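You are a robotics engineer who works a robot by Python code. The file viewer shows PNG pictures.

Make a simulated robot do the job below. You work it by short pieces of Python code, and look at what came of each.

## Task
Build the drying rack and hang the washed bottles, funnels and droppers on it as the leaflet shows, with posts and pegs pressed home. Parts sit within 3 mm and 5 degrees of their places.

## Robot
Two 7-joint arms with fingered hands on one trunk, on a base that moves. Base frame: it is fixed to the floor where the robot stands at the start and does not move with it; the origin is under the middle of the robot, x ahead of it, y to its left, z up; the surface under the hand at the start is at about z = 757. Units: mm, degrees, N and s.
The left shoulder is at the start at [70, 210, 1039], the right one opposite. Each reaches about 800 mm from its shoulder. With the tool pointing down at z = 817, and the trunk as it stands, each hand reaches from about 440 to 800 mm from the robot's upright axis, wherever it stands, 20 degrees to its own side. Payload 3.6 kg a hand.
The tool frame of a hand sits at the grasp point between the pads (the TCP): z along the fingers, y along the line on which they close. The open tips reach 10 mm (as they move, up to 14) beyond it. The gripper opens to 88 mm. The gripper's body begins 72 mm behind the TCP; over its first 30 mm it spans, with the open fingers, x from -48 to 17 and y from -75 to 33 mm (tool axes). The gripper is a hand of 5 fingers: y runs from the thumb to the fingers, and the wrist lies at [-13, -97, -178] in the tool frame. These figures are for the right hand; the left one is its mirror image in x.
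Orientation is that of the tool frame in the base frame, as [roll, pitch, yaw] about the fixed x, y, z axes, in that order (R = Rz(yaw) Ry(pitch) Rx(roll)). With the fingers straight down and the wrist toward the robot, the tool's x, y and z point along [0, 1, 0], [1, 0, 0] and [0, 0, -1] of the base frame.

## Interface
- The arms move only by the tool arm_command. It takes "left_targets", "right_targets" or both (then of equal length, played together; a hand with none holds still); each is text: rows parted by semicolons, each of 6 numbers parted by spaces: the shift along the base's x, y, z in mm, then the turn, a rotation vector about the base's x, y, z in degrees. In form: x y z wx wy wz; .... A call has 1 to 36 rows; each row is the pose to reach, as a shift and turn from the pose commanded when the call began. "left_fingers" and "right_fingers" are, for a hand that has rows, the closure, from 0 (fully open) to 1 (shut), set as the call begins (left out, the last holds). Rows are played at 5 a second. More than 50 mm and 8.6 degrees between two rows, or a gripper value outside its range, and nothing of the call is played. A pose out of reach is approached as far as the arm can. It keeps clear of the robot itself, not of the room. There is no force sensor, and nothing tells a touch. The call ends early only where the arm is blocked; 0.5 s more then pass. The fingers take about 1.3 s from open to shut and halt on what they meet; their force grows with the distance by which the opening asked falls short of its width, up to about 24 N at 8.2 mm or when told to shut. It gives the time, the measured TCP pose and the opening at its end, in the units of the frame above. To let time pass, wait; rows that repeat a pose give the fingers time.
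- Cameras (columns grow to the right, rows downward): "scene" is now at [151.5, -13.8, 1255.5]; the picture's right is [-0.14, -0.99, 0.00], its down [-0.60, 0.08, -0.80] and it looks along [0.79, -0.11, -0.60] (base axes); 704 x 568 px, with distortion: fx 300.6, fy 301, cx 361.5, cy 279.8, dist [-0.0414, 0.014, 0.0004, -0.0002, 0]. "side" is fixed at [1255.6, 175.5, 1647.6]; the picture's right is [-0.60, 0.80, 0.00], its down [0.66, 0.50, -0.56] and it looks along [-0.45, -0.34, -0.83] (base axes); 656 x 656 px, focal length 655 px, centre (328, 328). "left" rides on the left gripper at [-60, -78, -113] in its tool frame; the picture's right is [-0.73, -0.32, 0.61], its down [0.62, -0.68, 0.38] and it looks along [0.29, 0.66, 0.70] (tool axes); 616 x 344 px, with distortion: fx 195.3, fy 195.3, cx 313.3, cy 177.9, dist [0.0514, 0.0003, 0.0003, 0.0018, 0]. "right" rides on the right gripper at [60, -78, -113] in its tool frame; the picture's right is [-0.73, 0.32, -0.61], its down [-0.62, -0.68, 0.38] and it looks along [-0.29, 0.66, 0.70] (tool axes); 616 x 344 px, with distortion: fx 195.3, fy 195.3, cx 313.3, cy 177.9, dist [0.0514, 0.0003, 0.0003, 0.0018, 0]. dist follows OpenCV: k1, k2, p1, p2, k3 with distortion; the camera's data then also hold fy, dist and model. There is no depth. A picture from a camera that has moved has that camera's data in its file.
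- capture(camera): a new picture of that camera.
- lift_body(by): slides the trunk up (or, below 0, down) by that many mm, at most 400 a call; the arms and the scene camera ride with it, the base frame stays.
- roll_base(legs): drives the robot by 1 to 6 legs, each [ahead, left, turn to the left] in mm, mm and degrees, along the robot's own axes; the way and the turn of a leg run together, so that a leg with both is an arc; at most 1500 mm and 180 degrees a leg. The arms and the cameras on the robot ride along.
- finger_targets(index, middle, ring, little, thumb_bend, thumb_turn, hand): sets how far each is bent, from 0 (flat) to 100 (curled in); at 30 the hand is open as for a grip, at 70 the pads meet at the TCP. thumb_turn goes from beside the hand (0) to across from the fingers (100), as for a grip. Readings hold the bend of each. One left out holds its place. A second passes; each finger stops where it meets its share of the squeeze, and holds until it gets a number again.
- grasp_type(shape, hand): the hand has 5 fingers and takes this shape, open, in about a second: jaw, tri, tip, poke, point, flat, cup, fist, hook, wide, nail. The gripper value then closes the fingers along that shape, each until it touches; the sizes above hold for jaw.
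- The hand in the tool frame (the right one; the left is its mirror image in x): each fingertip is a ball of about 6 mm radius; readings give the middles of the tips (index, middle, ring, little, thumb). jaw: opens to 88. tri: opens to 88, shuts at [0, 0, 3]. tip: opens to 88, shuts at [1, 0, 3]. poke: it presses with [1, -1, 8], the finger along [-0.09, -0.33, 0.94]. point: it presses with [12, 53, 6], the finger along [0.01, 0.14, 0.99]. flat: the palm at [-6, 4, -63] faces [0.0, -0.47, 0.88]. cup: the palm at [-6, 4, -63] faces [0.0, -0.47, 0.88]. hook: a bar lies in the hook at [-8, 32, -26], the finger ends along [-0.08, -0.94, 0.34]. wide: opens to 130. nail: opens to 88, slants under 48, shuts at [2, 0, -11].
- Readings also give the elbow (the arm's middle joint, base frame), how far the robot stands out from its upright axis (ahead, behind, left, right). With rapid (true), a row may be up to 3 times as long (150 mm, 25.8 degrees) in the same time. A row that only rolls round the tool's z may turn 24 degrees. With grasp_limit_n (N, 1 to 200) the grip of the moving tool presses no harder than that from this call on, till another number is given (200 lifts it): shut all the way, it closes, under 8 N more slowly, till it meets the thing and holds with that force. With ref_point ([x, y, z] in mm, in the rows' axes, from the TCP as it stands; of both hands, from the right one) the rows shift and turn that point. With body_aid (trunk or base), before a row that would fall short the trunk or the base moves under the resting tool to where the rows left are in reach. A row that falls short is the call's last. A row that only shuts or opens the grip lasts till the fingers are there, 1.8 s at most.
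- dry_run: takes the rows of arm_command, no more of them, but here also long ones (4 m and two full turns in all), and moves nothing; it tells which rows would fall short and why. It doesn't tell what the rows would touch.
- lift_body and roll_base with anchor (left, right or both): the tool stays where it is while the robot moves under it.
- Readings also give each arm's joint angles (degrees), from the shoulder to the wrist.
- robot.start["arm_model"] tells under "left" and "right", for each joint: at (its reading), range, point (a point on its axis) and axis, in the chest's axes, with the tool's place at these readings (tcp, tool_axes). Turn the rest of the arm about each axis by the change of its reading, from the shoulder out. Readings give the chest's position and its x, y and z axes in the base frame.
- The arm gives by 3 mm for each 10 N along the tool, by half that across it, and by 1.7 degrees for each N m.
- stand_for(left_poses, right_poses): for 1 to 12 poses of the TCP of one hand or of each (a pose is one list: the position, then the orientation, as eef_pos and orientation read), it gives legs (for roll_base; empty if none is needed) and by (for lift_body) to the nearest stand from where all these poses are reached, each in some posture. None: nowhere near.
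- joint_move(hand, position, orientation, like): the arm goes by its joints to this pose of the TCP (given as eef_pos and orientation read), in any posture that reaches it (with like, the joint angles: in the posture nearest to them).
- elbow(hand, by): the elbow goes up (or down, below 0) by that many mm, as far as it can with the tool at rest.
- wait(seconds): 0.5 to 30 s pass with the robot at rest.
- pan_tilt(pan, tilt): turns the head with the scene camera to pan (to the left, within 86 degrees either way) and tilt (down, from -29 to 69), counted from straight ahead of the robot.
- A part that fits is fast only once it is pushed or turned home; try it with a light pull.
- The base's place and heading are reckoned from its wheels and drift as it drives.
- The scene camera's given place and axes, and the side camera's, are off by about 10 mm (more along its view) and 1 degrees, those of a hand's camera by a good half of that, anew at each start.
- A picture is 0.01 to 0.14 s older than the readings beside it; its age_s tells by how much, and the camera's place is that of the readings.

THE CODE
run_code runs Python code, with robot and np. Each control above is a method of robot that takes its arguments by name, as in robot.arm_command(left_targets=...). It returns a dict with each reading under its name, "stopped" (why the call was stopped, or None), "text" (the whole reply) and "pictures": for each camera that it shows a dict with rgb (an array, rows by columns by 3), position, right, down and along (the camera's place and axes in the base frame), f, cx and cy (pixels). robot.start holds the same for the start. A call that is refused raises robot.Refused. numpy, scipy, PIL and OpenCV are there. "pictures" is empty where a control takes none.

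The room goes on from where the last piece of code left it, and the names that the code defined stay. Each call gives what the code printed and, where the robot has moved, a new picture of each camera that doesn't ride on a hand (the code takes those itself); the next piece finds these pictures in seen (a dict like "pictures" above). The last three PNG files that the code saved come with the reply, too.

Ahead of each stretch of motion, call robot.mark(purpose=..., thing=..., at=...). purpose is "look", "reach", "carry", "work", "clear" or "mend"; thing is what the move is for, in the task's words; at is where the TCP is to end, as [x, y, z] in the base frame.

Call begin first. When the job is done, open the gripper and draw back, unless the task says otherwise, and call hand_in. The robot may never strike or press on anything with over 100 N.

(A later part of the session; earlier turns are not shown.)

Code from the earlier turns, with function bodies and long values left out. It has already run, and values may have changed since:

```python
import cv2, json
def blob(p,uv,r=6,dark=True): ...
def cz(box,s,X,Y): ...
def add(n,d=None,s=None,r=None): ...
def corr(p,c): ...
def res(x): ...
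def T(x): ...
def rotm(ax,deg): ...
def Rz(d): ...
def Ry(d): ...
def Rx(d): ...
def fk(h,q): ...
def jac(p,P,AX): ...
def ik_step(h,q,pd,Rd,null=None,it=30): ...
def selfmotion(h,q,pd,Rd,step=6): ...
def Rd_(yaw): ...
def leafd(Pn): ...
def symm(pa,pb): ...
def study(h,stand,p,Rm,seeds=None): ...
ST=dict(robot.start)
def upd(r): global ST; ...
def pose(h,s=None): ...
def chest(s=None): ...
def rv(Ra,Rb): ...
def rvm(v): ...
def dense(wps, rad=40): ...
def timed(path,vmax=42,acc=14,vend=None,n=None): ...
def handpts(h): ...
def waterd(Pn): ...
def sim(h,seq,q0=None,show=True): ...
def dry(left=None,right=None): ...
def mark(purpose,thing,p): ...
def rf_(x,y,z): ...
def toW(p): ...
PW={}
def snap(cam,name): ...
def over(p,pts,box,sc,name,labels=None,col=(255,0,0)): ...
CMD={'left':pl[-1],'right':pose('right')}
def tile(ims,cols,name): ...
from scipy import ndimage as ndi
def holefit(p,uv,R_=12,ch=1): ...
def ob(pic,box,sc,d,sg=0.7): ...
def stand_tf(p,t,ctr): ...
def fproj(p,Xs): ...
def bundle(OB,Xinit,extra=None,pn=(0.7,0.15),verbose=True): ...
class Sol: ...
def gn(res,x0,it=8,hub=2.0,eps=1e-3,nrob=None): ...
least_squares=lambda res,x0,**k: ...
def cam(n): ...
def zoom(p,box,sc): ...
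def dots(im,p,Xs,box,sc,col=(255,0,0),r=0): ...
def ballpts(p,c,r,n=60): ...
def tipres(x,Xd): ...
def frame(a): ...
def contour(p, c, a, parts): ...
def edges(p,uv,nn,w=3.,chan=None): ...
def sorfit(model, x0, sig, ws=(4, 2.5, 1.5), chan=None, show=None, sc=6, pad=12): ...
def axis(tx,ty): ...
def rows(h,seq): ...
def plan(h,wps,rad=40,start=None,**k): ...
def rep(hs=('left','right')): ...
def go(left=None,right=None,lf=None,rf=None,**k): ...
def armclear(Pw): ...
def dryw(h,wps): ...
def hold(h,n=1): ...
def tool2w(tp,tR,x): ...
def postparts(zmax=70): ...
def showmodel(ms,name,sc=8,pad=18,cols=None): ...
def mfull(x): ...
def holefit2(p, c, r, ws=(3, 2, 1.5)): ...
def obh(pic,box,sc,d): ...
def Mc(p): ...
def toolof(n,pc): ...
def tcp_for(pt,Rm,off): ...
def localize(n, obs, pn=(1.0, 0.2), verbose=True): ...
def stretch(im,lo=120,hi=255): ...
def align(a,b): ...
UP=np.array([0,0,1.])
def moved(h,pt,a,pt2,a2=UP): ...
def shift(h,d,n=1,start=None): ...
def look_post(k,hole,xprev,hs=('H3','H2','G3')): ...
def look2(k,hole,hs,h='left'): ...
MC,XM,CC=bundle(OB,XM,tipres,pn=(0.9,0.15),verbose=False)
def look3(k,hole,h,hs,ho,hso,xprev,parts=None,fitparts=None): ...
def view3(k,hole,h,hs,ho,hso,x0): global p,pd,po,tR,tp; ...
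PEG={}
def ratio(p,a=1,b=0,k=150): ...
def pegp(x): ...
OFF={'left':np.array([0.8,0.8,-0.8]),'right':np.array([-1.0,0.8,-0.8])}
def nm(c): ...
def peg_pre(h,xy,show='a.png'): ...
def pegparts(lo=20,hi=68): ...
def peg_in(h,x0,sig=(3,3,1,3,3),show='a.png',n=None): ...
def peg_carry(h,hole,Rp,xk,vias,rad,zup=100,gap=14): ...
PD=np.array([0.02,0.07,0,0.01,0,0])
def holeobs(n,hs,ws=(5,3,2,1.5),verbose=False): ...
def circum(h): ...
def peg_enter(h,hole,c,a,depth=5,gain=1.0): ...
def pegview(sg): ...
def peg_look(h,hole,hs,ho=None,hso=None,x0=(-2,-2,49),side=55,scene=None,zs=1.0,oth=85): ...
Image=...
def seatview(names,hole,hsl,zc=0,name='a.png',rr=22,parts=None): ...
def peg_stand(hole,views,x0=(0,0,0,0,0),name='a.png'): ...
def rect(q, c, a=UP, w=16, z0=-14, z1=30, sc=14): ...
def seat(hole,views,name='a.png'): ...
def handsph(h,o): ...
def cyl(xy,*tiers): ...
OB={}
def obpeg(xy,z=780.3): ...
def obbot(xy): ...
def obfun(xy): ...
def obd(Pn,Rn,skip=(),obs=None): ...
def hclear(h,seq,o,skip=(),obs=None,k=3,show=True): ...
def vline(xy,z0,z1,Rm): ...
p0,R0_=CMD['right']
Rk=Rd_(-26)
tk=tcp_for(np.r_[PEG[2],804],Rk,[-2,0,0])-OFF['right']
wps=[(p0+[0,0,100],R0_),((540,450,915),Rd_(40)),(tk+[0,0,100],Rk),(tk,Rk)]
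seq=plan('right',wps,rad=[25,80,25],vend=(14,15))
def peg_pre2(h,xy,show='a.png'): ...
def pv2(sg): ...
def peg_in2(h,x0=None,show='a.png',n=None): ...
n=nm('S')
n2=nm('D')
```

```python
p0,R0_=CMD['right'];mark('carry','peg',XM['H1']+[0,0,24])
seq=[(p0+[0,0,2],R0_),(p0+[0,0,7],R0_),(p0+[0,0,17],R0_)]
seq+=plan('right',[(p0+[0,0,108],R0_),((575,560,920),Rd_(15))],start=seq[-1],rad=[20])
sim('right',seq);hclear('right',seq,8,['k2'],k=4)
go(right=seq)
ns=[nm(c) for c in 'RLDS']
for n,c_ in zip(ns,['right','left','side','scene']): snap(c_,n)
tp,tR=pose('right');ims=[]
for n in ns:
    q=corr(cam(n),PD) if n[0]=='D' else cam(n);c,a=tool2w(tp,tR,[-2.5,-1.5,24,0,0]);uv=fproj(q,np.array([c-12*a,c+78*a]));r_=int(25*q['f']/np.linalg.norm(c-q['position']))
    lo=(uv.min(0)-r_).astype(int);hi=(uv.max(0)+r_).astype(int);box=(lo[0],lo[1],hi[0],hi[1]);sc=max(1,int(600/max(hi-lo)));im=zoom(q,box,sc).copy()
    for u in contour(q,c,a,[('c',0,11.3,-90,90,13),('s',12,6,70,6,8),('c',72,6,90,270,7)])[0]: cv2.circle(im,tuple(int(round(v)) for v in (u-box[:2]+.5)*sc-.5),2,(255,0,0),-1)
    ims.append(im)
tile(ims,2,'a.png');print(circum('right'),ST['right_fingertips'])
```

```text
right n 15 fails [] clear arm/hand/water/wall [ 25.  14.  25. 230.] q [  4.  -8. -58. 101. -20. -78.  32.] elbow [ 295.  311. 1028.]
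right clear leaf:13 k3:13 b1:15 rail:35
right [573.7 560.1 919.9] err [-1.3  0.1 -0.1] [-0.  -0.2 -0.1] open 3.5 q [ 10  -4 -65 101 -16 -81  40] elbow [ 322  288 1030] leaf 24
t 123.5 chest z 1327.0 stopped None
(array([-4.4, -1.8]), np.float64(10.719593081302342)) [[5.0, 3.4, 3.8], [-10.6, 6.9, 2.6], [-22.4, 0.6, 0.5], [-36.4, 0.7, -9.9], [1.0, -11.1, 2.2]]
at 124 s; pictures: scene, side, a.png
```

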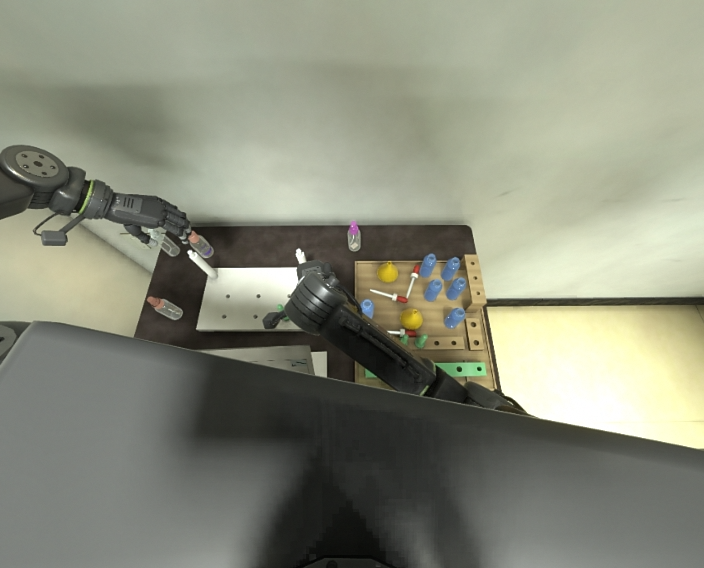

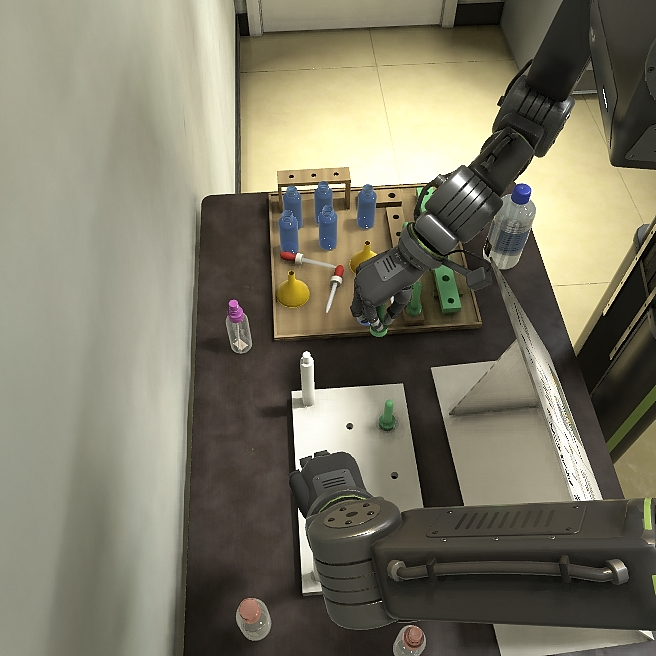

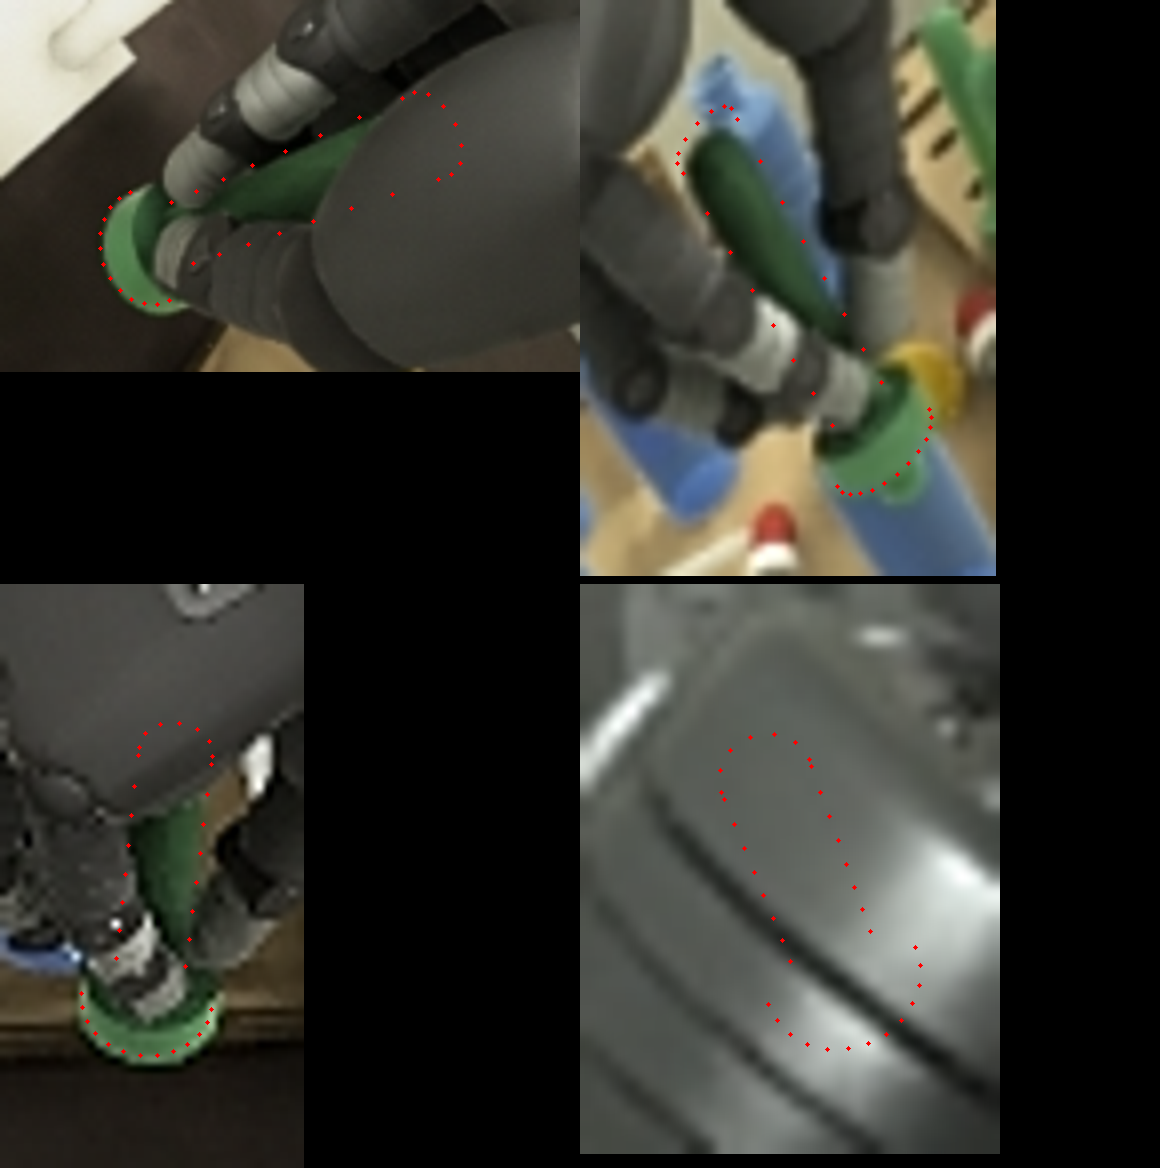

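```python
def shiftcam(q,d):
    q=dict(q);q['position']=q['position']+d[0]*np.array(q['right'])+d[1]*np.array(q['down']);return q
def peg_fit(h,n,others,x0,show='a.png',own=None):
    p=cam(n);tp,tR=p['tool'];sg=1 if h=='right' else -1
    qs=[(corr(cam(m),PD) if m[0]=='D' else cam(m),parts) for m,parts in others]
    def model(x):
        c,a=tool2w(tp,tR,x);return [(p,c,a,own or pv2(sg))]+[(shiftcam(q,x[5+2*i:7+2*i]),c,a,parts) for i,(q,parts) in enumerate(qs)]
    x,_=sorfit(model,np.r_[x0[:5],np.zeros(2*len(qs))],[2,2,1,4,4]+[1.2]*(2*len(qs)),ws=(4,2.5,1.5,1.5),chan=[-1.5,2,-0.5]);showmodel(model(x),show,sc=6,pad=14)
    print('axis at tips',x[:2]+(x[2]-3)*np.tan(np.radians(x[3:5])),'tips',circum(h)[0]);return x[:5]
oth=[(ns[1],[('c',0,11.5,-90,-35,5),('c',0,11.5,35,90,5),('s',2,11.5,10,11.5,3),('s',38,6,66,6,9),('c',70,6,120,240,5)]),(ns[2],[('c',0,11.5,-90,90,12)])]
xk=peg_fit('right',ns[0],oth,np.array([-2.5,-2.5,24,-1,0]))
Image.fromarray(zoom(PW[ns[1]],(0,0,616,344),2)).save('b.png')
```

```text
fit [-3.37 -1.84 24.19 -0.32  0.33 -0.46 -0.81 -0.39 -2.06] +- [0.24 0.31 0.61 0.24 0.23 0.22 0.69 0.45 0.32] med res 0.17 inl 0.97
axis at tips [-3.5 -1.7] tips [-4.4 -1.8]
at 124 s; pictures: a.png, b.png
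```

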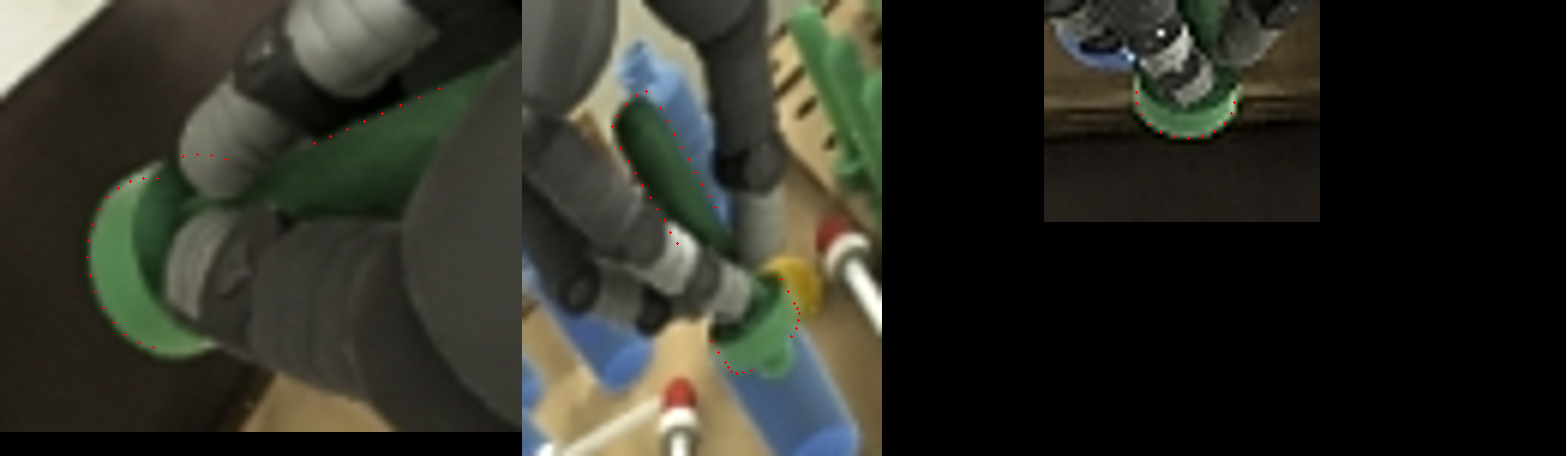

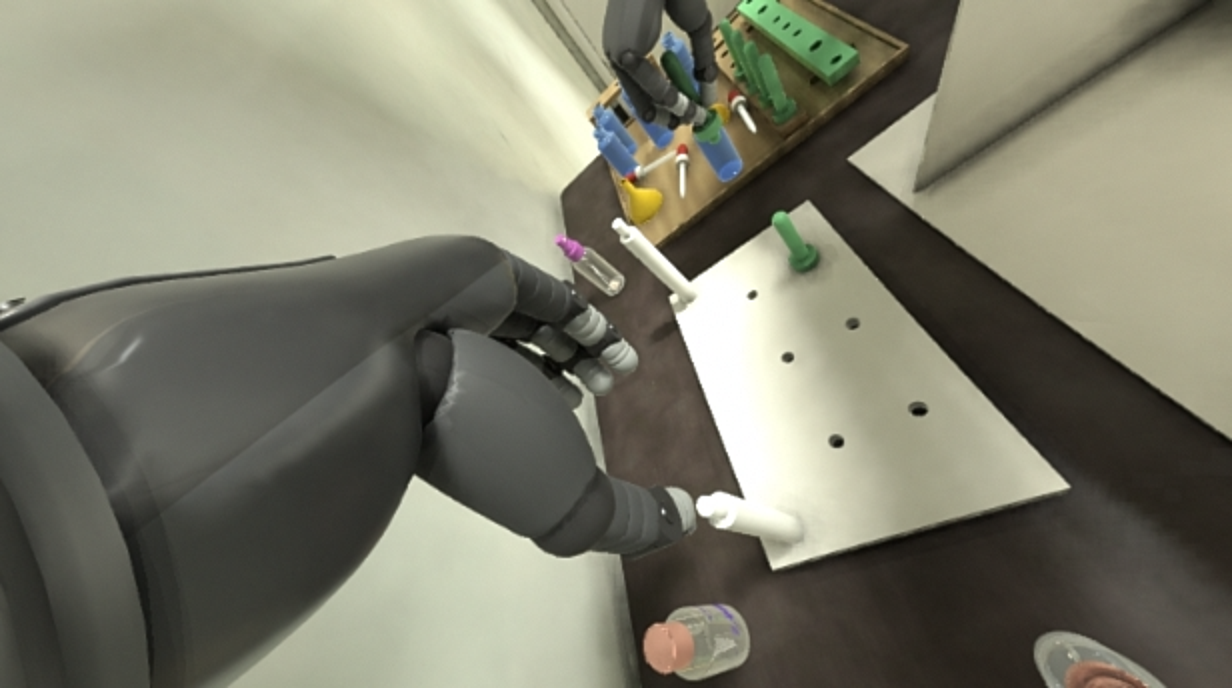

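```python
del OB['k2']
p0,R0_=CMD['right'];Rp=Rd_(60)
hov=tcp_for(XM['H1']+[0,0,18],Rp,xk[:3])-OFF['right']
seq=plan('right',[((612,630,925),Rd_(55)),(hov+[0,0,70],Rp),(hov,Rp)],rad=[25,25],vend=(8,10))
q=sim('right',seq);hclear('right',seq,8,k=4)
c,Rc=chest();q=np.array(ST['right_joint angles'],float)
for p,Rm in seq+shift('right',[0,0,-25],2,seq[-1]):
    q,ok=ik_step('right',q,Rc.T@(p-c),Rc.T@Rm);Pw=fk('right',q)[2]@Rc.T+c;print(p,ok,q.round(),Pw[3].round(),round(armclear(Pw)))
dry(right=seq)
```

```text
right n 12 fails [7, 8, 9, 10, 11] clear arm/hand/water/wall [ 27.  26. 231. 185.] q [  45.   -8. -100.   58.   42.  -36.   17.] elbow [ 465.  284. 1113.]
right clear P1:20 leaf:22 G1:23 strut:92
[576.3 562.4 920.2] True [ 11.  -4. -65. 100. -14. -80.  39.] [ 326.  287. 1032.] 27
[579.6 568.7 920.6] True [ 13.  -4. -65.  99. -12. -78.  36.] [ 333.  287. 1034.] 30
[585.  578.9 921.4] True [ 15.  -5. -65.  97.  -7. -76.  31.] [ 346.  286. 1038.] 37
[591.4 591.1 922.2] True [ 18.  -5. -65.  95.  -1. -73.  26.] [ 360.  287. 1043.] 46
[597.9 603.3 923.1] True [ 21.  -6. -66.  92.   5. -70.  20.] [ 376.  289. 1050.] 53
[604.3 615.4 924. ] True [ 24.  -7. -66.  88.  12. -68.  13.] [ 391.  292. 1059.] 63
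[610.7 628.1 923.4] True [ 30.  -8. -69.  83.  20. -64.   9.] [ 415.  292. 1073.] 74
[615.8 646.5 893.6] False [ 53.  -8. -98.  73.  40. -44.  26.] [ 492.  279. 1143.] 83
[616.4 649.2 860. ] False [  50.   -8. -100.   65.   41.  -40.   22.] [ 481.  281. 1130.] 83
[616.4 649.2 839.1] False [  47.   -8. -100.   61.   41.  -38.   19.] [ 472.  283. 1120.] 86
[616.4 649.2 829.6] False [  46.   -8. -100.   59.   41.  -36.   18.] [ 468.  283. 1116.] 88
[616.4 649.2 823.3] False [  45.   -8. -100.   58.   42.  -36.   17.] [ 465.  284. 1113.] 89
[616.4 649.2 810.8] False [  44.   -8. -100.   55.   42.  -34.   16.] [ 460.  285. 1108.] 93
[616.4 649.2 798.3] False [  43.   -8. -100.   52.   42.  -32.   14.] [ 455.  286. 1103.] 97
DRY: every row is in reach
at 124 s; pictures: scene, side
```

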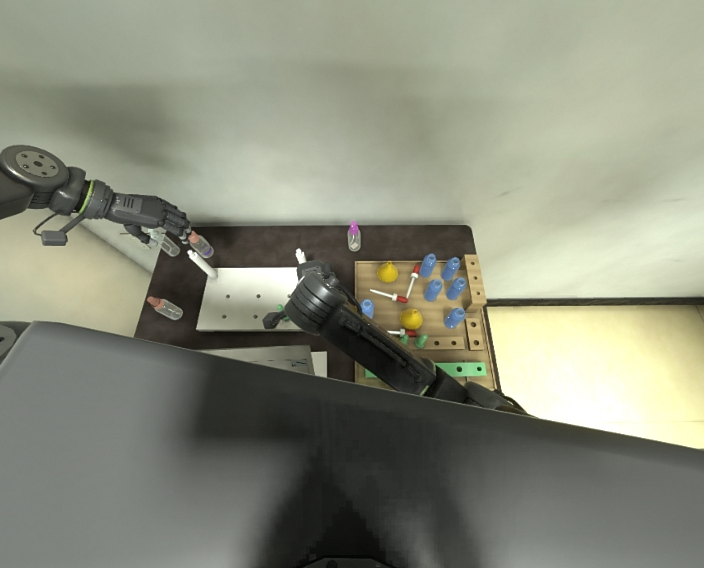

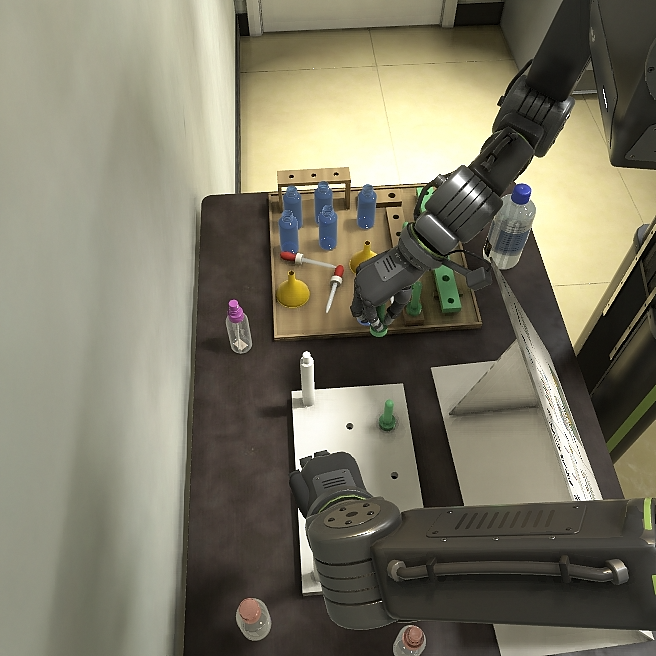

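```python
go(right=seq)
def peg_look2(h,hole,hs,ho,hso,xk,name='a.png',oparts=None,side=None,own=None):
    n=nm(h);snap(h,n);p=localize(n,holeobs(n,hs,verbose=True),verbose=False);tp,tR=toolof(n,p);sg=1 if h=='right' else -1
    vs=[(p,own or pv2(sg))]
    if ho: no=nm(ho);snap(ho,no);vs.append((localize(no,holeobs(no,hso,verbose=True),verbose=False),oparts or [('c',0,11.5,-90,-35,5),('c',0,11.5,35,90,5)]))
    if side: nd=nm('D');snap('side',nd);vs.append((corr(cam(nd),PD),side))
    def model(x): return [(q,*tool2w(tp,tR,x),parts) for q,parts in vs]
    x,_=sorfit(model,xk[:5],[1.5,1.5,.6,1.,1.],ws=(4,2.5,1.5,1.5),chan=[-1.5,2,-0.5]);c,a=tool2w(tp,tR,x);a/=np.linalg.norm(a)
    print('collar',c-XM[hole],'lean',a[:2]*57.3,'pin tip',c-12*a-XM[hole],'tcp-cmd',tp-CMD[h][0],'tips',circum(h)[0])
    ims=[]
    for q,parts in vs:
        dd=np.linalg.norm(c-q['position']);r_=int(26*q['f']/dd*(1.6 if q is p else 1));sc=max(1,600//(2*r_))
        uv=fproj(q,c+[0,0,16 if q is p else -2])[0].round().astype(int);box=(uv[0]-r_,uv[1]-r_,uv[0]+r_,uv[1]+r_);im=zoom(q,box,sc).copy()
        for cc,aa,pp,col in((XM[hole],UP,[('c',0,5,0,345,16)],(0,0,255)),(c,a,parts,(255,0,0)),(c,a,[('c',-12,4.7,-90,90,7)],(255,255,0))):
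            for u in contour(q,cc,aa,pp)[0]: cv2.circle(im,tuple(int(round(v)) for v in (u-box[:2]+.5)*sc-.5),2,col,-1)
        ims.append(im)
    tile(ims,len(ims),name);return c,a,x
c,a,xk=peg_look2('right','H1',['H1','H2','H3','G2','G3'],'left',['H1','H2','H3','G2','G3'],xk)
```

```text
right [616.2 651.9 823. ] err [-0.3  2.7 -0.3] [0.2 0.1 0. ] open 4.5 q [ 41 -14 -93  55  37 -36  12] elbow [ 452  314 1105] leaf 61
t 126.4 chest z 1327.0 stopped None
R113 ['H2', 'H3', 'G2', 'G3']
L114 ['H2', 'H3', 'G2', 'G3']
fit [-4.77 -1.84 24.87 -0.91 -0.95] +- [0.15 0.17 0.29 0.59 0.76] med res 0.15 inl 0.95
collar [ 0.2  2.5 18.2] lean [ 0.5 -1.6] pin tip [0.1 2.8 6.2] tcp-cmd [-2.   3.8  0.1] tips [-5.  -2.2]
at 126 s; pictures: scene, side, a.png
```

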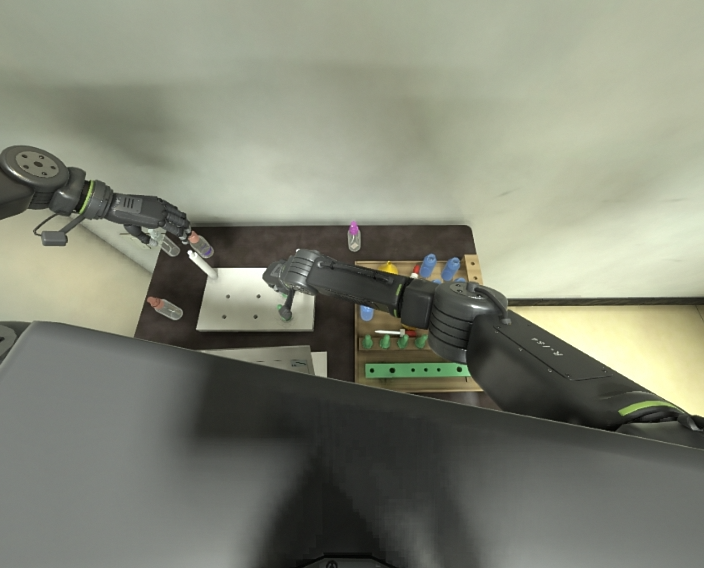

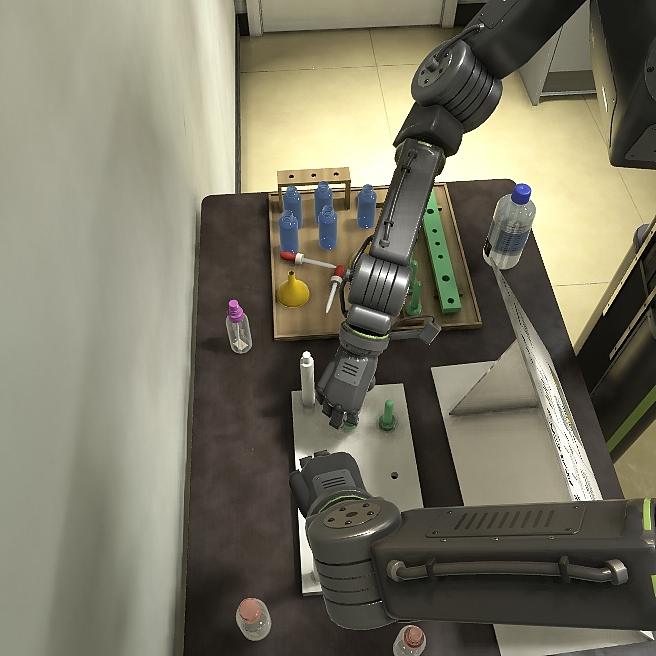

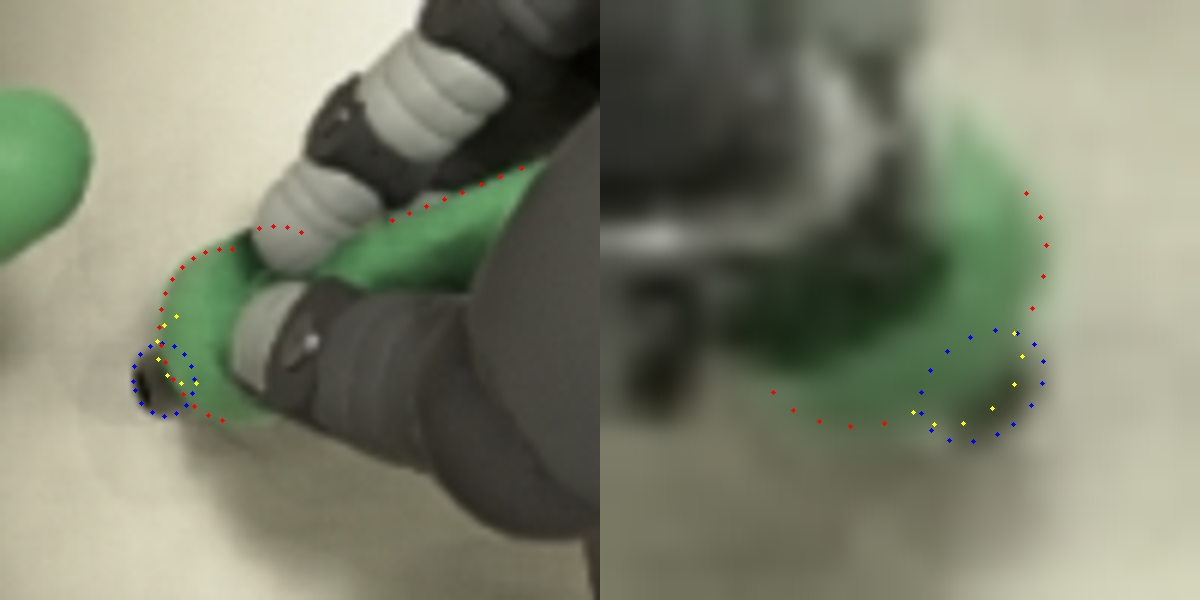

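```python
def peg_over(h,hole,c,a,gain=.6,z=2.):
    a2=a*(1-gain)+UP*gain;t=moved(h,c-12*a,a,XM[hole]+[0,0,z],a2);go(**{h:timed(dense([CMD[h],t]),n=2)})
mark('work','peg',XM['H1']+[0,0,21])
peg_over('right','H1',c,a)
c,a,xk=peg_look2('right','H1',['H2','H3','G2','G3'],'left',['H2','H3','G2','G3'],xk)
```

```text
right [615.1 648.5 819.3] err [-1.1  1.5  0.1] [-0.  -0.  -0.2] open 2.8 q [ 42 -14 -95  55  36 -36  14] elbow [ 456  313 1107] leaf 59
t 127.5 chest z 1327.0 stopped None
R115 ['H2', 'H3', 'G2', 'G3']
L116 ['H2', 'H3', 'G2', 'G3']
fit [-4.76 -1.74 24.66  0.62 -0.08] +- [0.15 0.17 0.3  0.57 0.79] med res 0.08 inl 0.97
collar [ 0.1 -1.3 13.6] lean [-0.9  1.2] pin tip [ 0.3 -1.6  1.6] tcp-cmd [-2.   2.7 -0.7] tips [-4.7 -1.4]
at 128 s; pictures: scene, side, a.png
```

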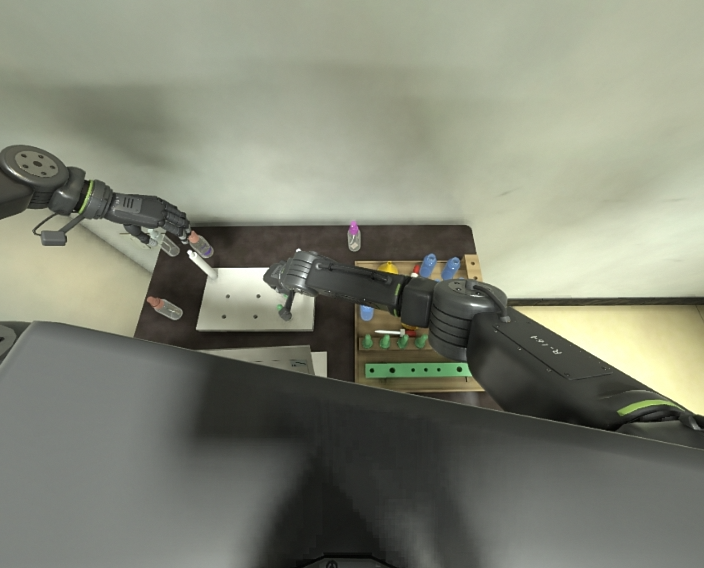

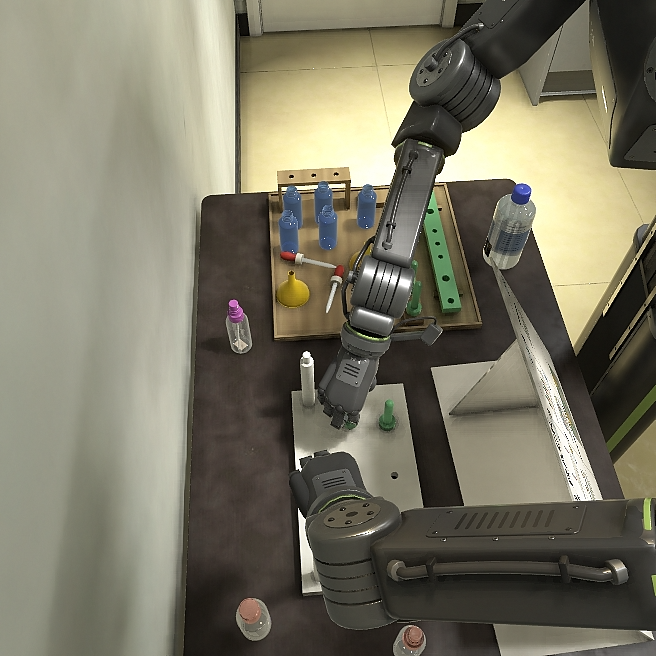

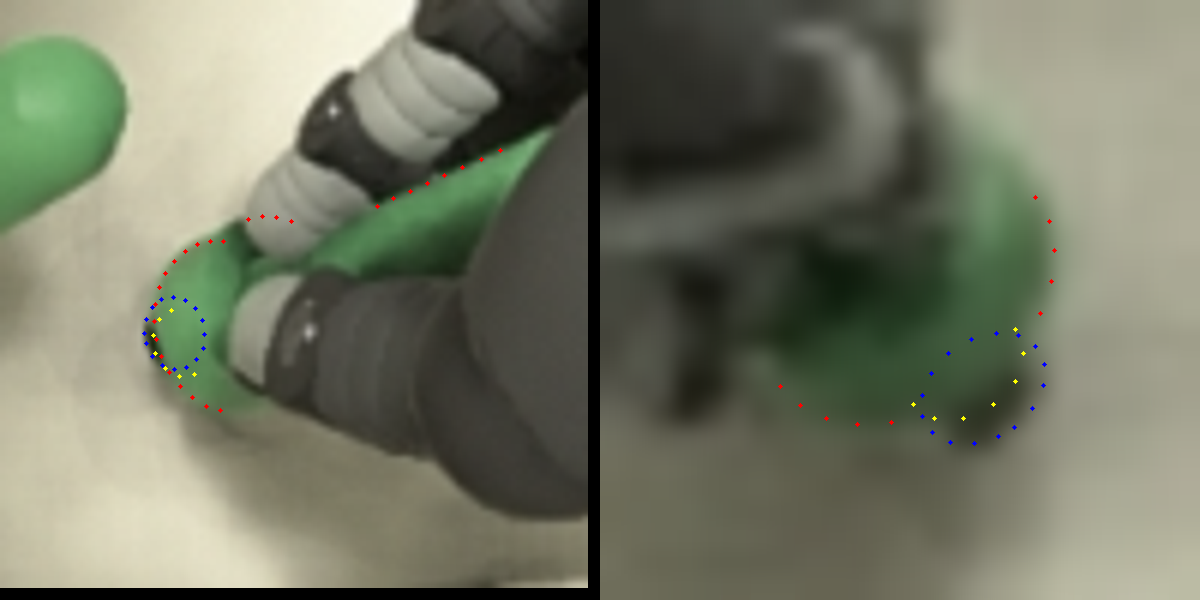

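```python
seq=shift('right',[-0.2,1.2,-0.5],1);seq+=shift('right',[0,0,-7.5],4,seq[-1])
go(right=seq)
c,a,xk=peg_look2('right','H1',['H2','H3','G2','G3'],'left',['H2','H3','G2','G3'],xk)
```

```text
right [616.2 648.7 811.3] err [0.3 0.5 0.1] [ 0.  -0.1 -0.2] open 4.3 q [  46  -16 -104   53   41  -31   20] elbow [ 467  322 1120] leaf 62
t 129.4 chest z 1327.0 stopped None
R117 ['H2', 'H3', 'G2', 'G3']
L118 ['H2', 'H3', 'G2', 'G3']
fit [-3.67 -1.45 23.27 -0.17 -1.01] +- [0.15 0.17 0.3  0.58 0.76] med res 0.10 inl 0.95
collar [ 0.2 -0.2  7.2] lean [-0.7 -0.1] pin tip [ 0.4 -0.2 -4.8] tcp-cmd [-0.9  1.8 -0.4] tips [-4.8 -1.6]
at 129 s; pictures: scene, side, a.png
```

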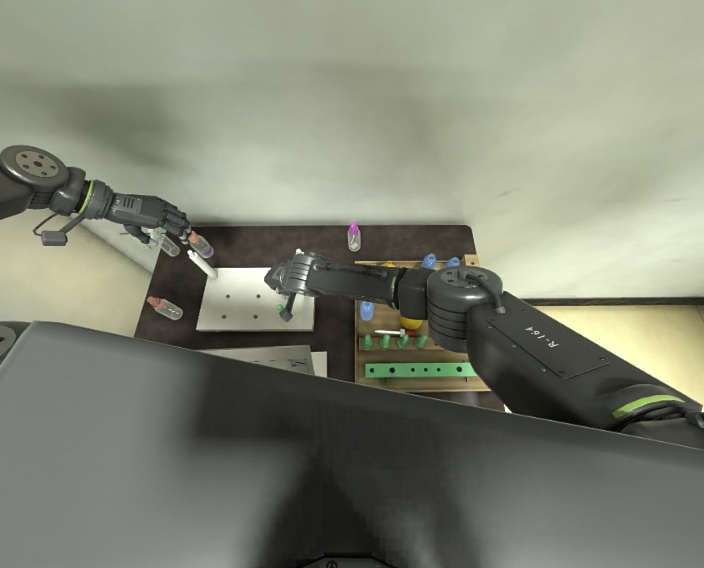

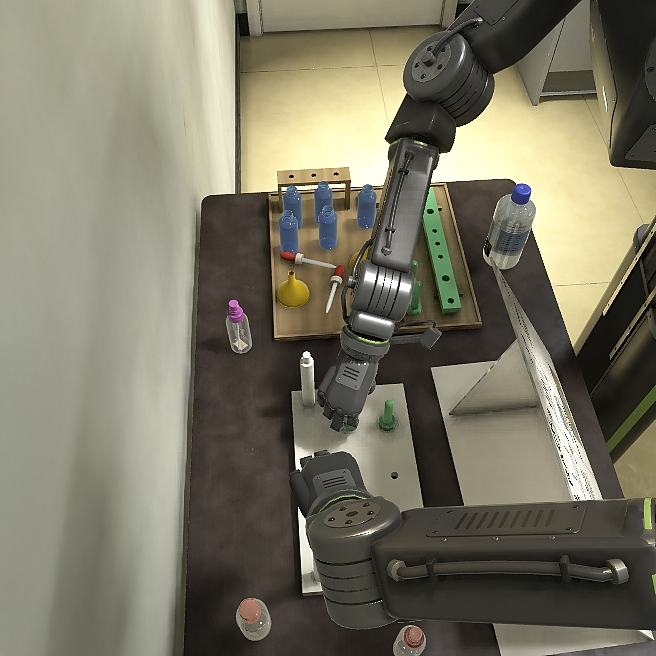

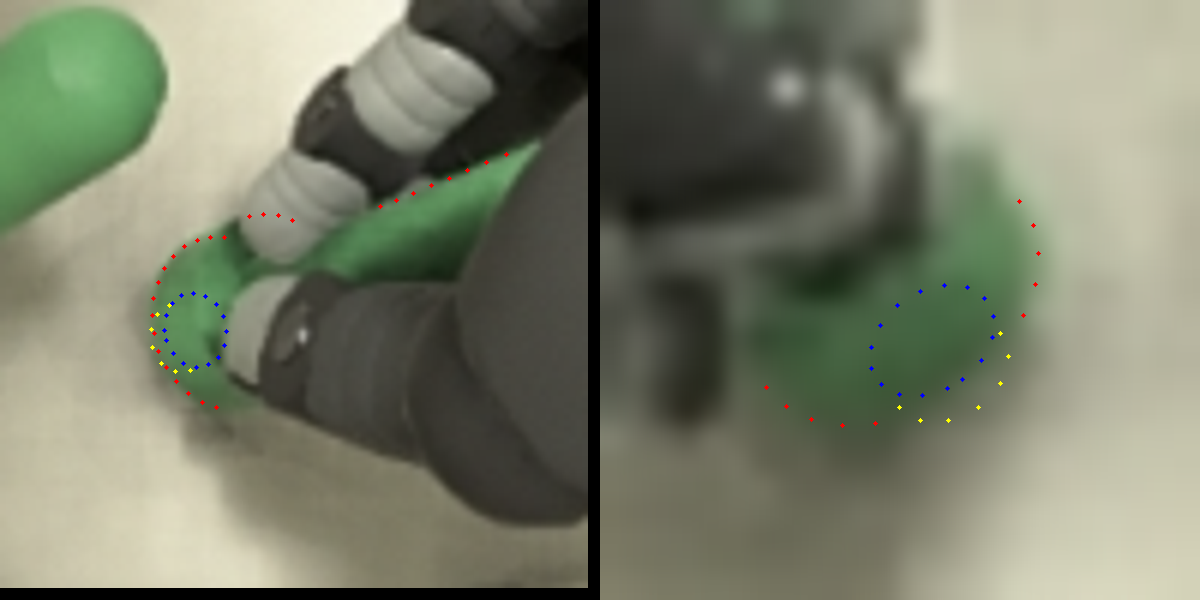

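```python
seq=shift('right',[0,0,-9],4);seq+=shift('right',[0.8,-1.2,-11],4,seq[-1])
go(right=seq);print(ST['right_fingertips'])
seat('H1',[('right',['H2','H3','G2','G3']),('left',['H2','H3','G2','G3']),('side',None)])
```

```text
right [616.3 648.6 810.9] err [-0.5  1.6 19.7] [-0.  -0.  -0.2] open 2.8 q [  46  -16 -104   52   41  -31   20] elbow [ 467  322 1120] leaf 62
t 130.4 chest z 1327.0 stopped None
[[4.8, 2.1, 2.5], [-10.6, 6.9, 2.6], [-22.4, 0.6, 0.5], [-36.4, 0.7, -9.9], [-0.3, -10.8, 2.4]]
R119 ['H2', 'H3', 'G2', 'G3']
elev 55.8 az -161 d 168
L120 ['H2', 'H3', 'G2', 'G3']
elev 51.2 az 97 d 415
elev 64.1 az 82 d 965
at 130 s; pictures: scene, side, a.png
```

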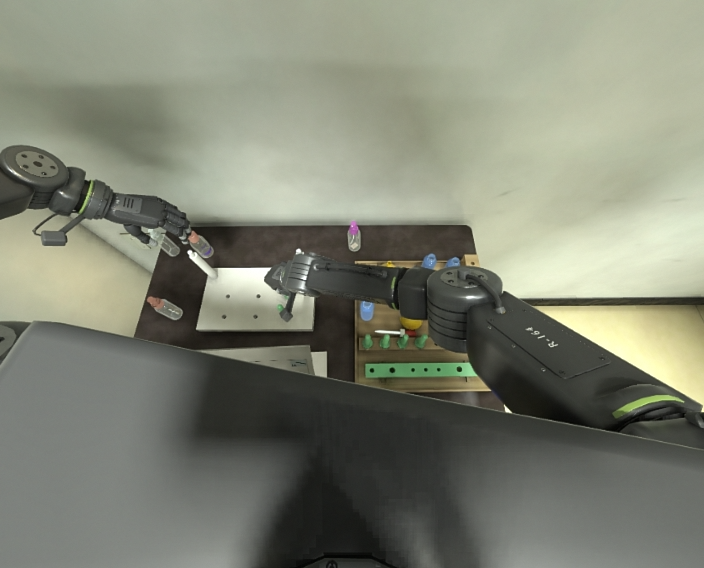

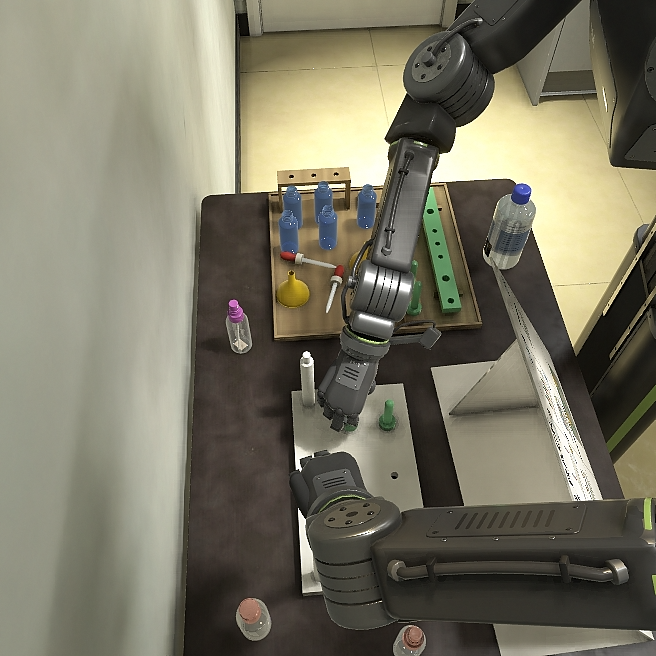

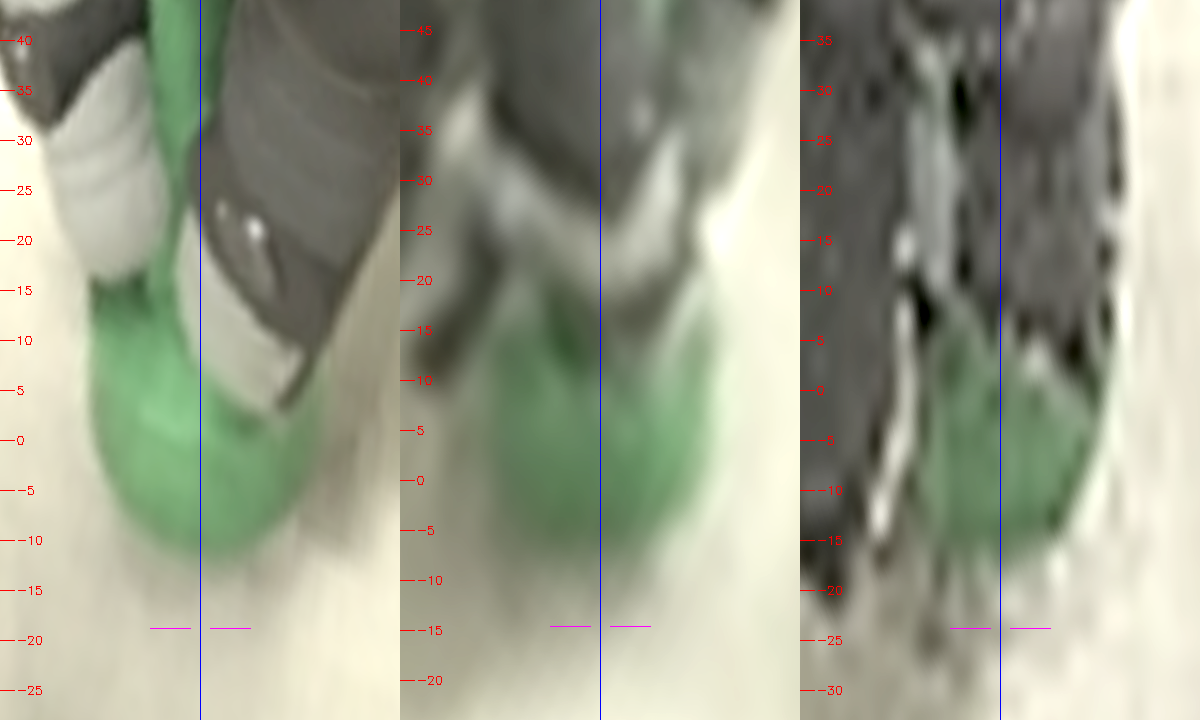

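```python
print(ST['text']);print({k:v for k,v in ST.items() if k not in('text',)})
print(robot.dry_run(right_targets='0 0 -5 0 0 0; 0 0 -10 0 0 0; 0 0 -20 0 0 0')['text'])
```

```text
: [[4.8, 2.1, 2.5], [-10.6, 6.9, 2.6], [-22.4, 0.6, 0.5], [-36.4, 0.7, -9.9], [-0.3, -10.8, 2.4]], 'right_joint angles': [46.2, -15.8, -104.0, 52.5, 40.7, -31.4, 20.1], 'right_elbow': [548.2, -144.1, 1120.0], 'trunk travel left (down, up)': [-862.0, 78.0], 'robot x, y, heading': [498.9, 141.5, -59.8], 'stands out': [415.0, 267.0, 601.0, 273.0], 'chest position': [501.7, 141.3, 1327.0], 'chest axes': [[0.502, -0.8649, -0.0017], [0.8649, 0.502, -0.0024], [0.0029, -0.0002, 1.0]], 'head pan, tilt': [10.0, 65.9], 'pictures': {'scene': {'position': array([ 151.5,  -13.8, 1255.5]), 'right': array([-0.1, -1. ,  0. ]), 'down': array([-0.6,  0.1, -0.8]), 'along': array([ 0.8, -0.1, -0.6]), 'f': 300.6, 'cx': 361.5, 'cy': 279.8, 'fy': 301.0, 'dist': array([-0.,  0.,  0., -0.,  0.]), 'model': 'radial', 'age_s': 0.053, 'rgb': array([[[185, 196, 178],
        [184, 196, 179],
        [184, 195, 178],
        ...,
        [176, 180, 160],
        [177, 182, 161],
        [175, 180, 159]],

       [[184, 195, 178],
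        [184, 195, 179],
        [185, 196, 179],
        ...,
        [177, 181, 160],
        [176, 181, 159],
        [177, 181, 160]],

       [[184, 195, 179],
        [184, 195, 179],
        [184, 195, 179],
        ...,
        [176, 181, 160],
        [176, 181, 159],
        [176, 181, 159]],

       ...,

       [[ 87,  84,  57],
        [ 86,  83,  56],
        [ 89,  85,  58],
        ...,
        [211, 215, 185],
        [213, 217, 187],
        [212, 216, 186]],

       [[ 87,  85,  57],
        [ 87,  84,  57],
        [ 89,  85,  58],
        ...,
        [212, 217, 187],
        [213, 217, 187],
        [212, 217, 186]],

       [[ 89,  86,  58],
        [ 89,  86,  59],
        [ 89,  85,  58],
        ...,
        [214, 218, 188],
        [213, 218, 186],
        [212, 217, 186]]], shape=(568, 704, 3), dtype=uint8)}, 'right': {'position': array([ 452. , -147.3, 1130.3]), 'right': array([ 0.3, -0.7,  0.6]), 'down': array([-0.7, -0.6, -0.4]), 'along': array([ 0.7, -0.3, -0.7]), 'f': 195.3, 'cx': 313.3, 'cy': 177.9, 'fy': 195.3, 'dist': array([0.1, 0. , 0. , 0. , 0. ]), 'model': 'radial', 'age_s': 0.022, 'rgb': array([[[ 78,  69,  56],
        [ 78,  69,  56],
        [ 79,  69,  57],
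        ...,
        [199, 198, 168],
        [199, 199, 168],
        [198, 197, 167]],

       [[ 78,  70,  57],
        [ 78,  69,  57],
        [ 78,  69,  57],
        ...,
        [198, 196, 166],
        [198, 198, 167],
        [198, 197, 166]],

       [[ 78,  69,  56],
        [ 78,  70,  57],
        [ 79,  70,  58],
        ...,
        [199, 196, 166],
        [198, 197, 167],
        [197, 196, 166]],

       ...,

       [[ 99,  94,  81],
        [ 98,  94,  80],
        [ 97,  92,  78],
        ...,
        [ 40,  40,  30],
        [ 39,  39,  29],
        [ 42,  42,  30]],

       [[ 97,  92,  80],
        [ 97,  92,  80],
        [ 97,  92,  79],
        ...,
        [ 39,  39,  30],
        [ 42,  42,  31],
        [ 44,  44,  31]],

       [[ 99,  93,  81],
        [ 98,  93,  80],
        [ 98,  93,  79],
        ...,
        [ 39,  38,  29],
        [ 42,  42,  31],
        [ 44,  44,  31]]], shape=(344, 616, 3), dtype=uint8)}, 'left': {'position': array([ 458.5,  183.3, 1103. ]), 'right': array([-0.3, -0.7, -0.6]), 'down': array([-0.7,  0.6, -0.4]), 'along': array([ 0.7,  0.3, -0.7]), 'f': 195.3, 'cx': 313.3, 'cy': 177.9, 'fy': 195.3, 'dist': array([0.1, 0. , 0. , 0. , 0. ]), 'model': 'radial', 'age_s': 0.021, 'rgb': array([[[156, 159, 142],
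        [157, 160, 143],
        [157, 160, 143],
        ...,
        [188, 165, 117],
        [187, 165, 116],
        [187, 165, 116]],

       [[156, 161, 143],
        [158, 162, 145],
        [157, 161, 143],
        ...,
        [186, 163, 115],
        [188, 165, 116],
        [187, 164, 116]],

       [[156, 161, 143],
        [158, 162, 144],
        [156, 160, 143],
        ...,
        [187, 164, 115],
        [189, 166, 117],
        [187, 164, 116]],

       ...,

       [[ 68,  65,  48],
        [ 67,  64,  47],
        [ 67,  64,  46],
        ...,
        [ 82,  79,  62],
        [ 82,  78,  61],
        [ 82,  79,  62]],

       [[ 67,  64,  48],
        [ 68,  65,  48],
        [ 68,  66,  48],
        ...,
        [ 83,  80,  62],
        [ 83,  79,  62],
        [ 82,  79,  61]],

       [[ 69,  65,  50],
        [ 69,  66,  49],
        [ 68,  66,  48],
        ...,
        [ 80,  77,  59],
        [ 81,  78,  60],
        [ 81,  78,  59]]], shape=(344, 616, 3), dtype=uint8)}, 'side': {'position': array([1255.6,  175.5, 1647.6]), 'right': array([-0.6,  0.8,  0. ]), 'down': array([ 0.7,  0.5, -0.6]), 'along': array([-0.5, -0.3, -0.8]), 'f': 654.9, 'cx': 328.0, 'cy': 328.0, 'age_s': 0.092, 'rgb': array([[[177, 175, 157],
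        [175, 174, 155],
        [177, 176, 156],
        ...,
        [ 37,  44,  34],
        [ 38,  46,  36],
        [ 37,  44,  36]],

       [[177, 175, 157],
        [177, 176, 157],
        [176, 175, 156],
        ...,
        [ 39,  46,  36],
        [ 37,  45,  35],
        [ 38,  45,  36]],

       [[176, 176, 157],
        [177, 177, 158],
        [176, 176, 157],
        ...,
        [ 39,  46,  36],
        [ 38,  45,  36],
        [ 39,  45,  36]],

       ...,

       [[149, 150, 133],
        [149, 150, 133],
        [150, 151, 134],
        ...,
        [108, 105, 102],
        [108, 105, 102],
        [108, 105, 102]],

       [[151, 152, 134],
        [149, 150, 133],
        [150, 151, 134],
        ...,
        [109, 106, 102],
        [108, 106, 103],
        [106, 104, 100]],

       [[150, 151, 133],
        [150, 152, 134],
        [150, 151, 133],
        ...,
        [108, 106, 103],
        [107, 105, 101],
        [105, 103,  99]]], shape=(656, 656, 3), dtype=uint8)}}, 'arm_model': {'left': {'at': [105.53, 59.54, -85.03, 109.82, 75.04, -80.92, 51.01], 'range': [[-66.0, 170.0], [-23.0, 147.0], [-147.0, 147.0], [2.0, 144.0], [-164.0, 164.0], [-81.0, 81.0], [-172.0, 172.0]], 'point': [[67.2, 142.2, 0.3], [67.2, 210.2, 0.4], [112.1, 289.5, 13.0], [240.3, 459.9, 51.6], [316.6, 407.0, 81.8], [433.5, 255.0, 131.4], [466.8, 255.1, 87.6]], 'axis': [[0.0, -1.0, -0.0001], [-0.2703, -0.0001, 0.9628], [-0.4881, -0.862, -0.1371], [0.3411, -0.0438, -0.939], [-0.5903, 0.7674, -0.2503], [-0.6186, -0.6293, -0.4704], [-0.6051, -0.0002, 0.7961]], 'slides': [False, False, False, False, False, False, False], 'tcp': [531.1, 242.5, -46.1], 'tool_axes': [[-0.0003, 1.0, 0.0001], [1.0, 0.0003, 0.0041], [0.0041, 0.0001, -1.0]]}, 'right': {'at': [115.82, 54.52, -92.89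, 109.81, 79.65, -80.93, 56.28], 'range': [[-66.0, 170.0], [-23.0, 147.0], [-147.0, 147.0], [2.0, 144.0], [-164.0, 164.0], [-81.0, 81.0], [-172.0, 172.0]], 'point': [[67.2, -142.5, 0.3], [67.2, -210.4, 0.3], [115.2, -285.4, 23.7], [249.1, -443.4, 87.3], [320.4, -383.4, 116.6], [425.7, -220.8, 157.5], [459.0, -220.8, 113.7]], 'axis': [[0.0, -1.0, -0.0001], [0.438, 0.0001, -0.899], [0.5217, -0.8144, 0.2541], [-0.4006, 0.0291, 0.9158], [0.5318, 0.8213, 0.2065], [0.662, -0.5552, 0.5034], [0.6053, 0.0001, -0.796]], 'slides': [False, False, False, False, False, False, False], 'tcp': [523.4, -208.1, -19.9], 'tool_axes': [[0.0, 1.0, 0.0001], [1.0, 0.0, 0.0044], [0.0044, 0.0001, -1.0]]}}, "left joints allow a turn about the tool's z of": [40.0, -40.0], "right joints allow a turn about the tool's z of": [0.0, 0.0], 'cut short': 'leg 1', 'right hand out of reach, approached as far as the arm can': "row 2 (row 2: the arm would meet the robot's body; short by 4.0 mm and 0.0 degrees)"}
right hand would fall short: row 1, 2, 3 (row 1: the arm would meet the robot's body; short by 5.0 mm and 0.0 degrees; the last pose is in reach with the trunk moved by -50.0 mm; with body_aid the robot looks for a place from which the rows are in reach)
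right fingertips at the last pose, as now bent (base frame): [[894.0, -40.0, 787.0], [901.0, -53.0, 788.0], [897.0, -67.0, 791.0], [900.0, -80.0, 801.0], [881.0, -47.0, 789.0]]
at 130 s; pictures: scene, side
```

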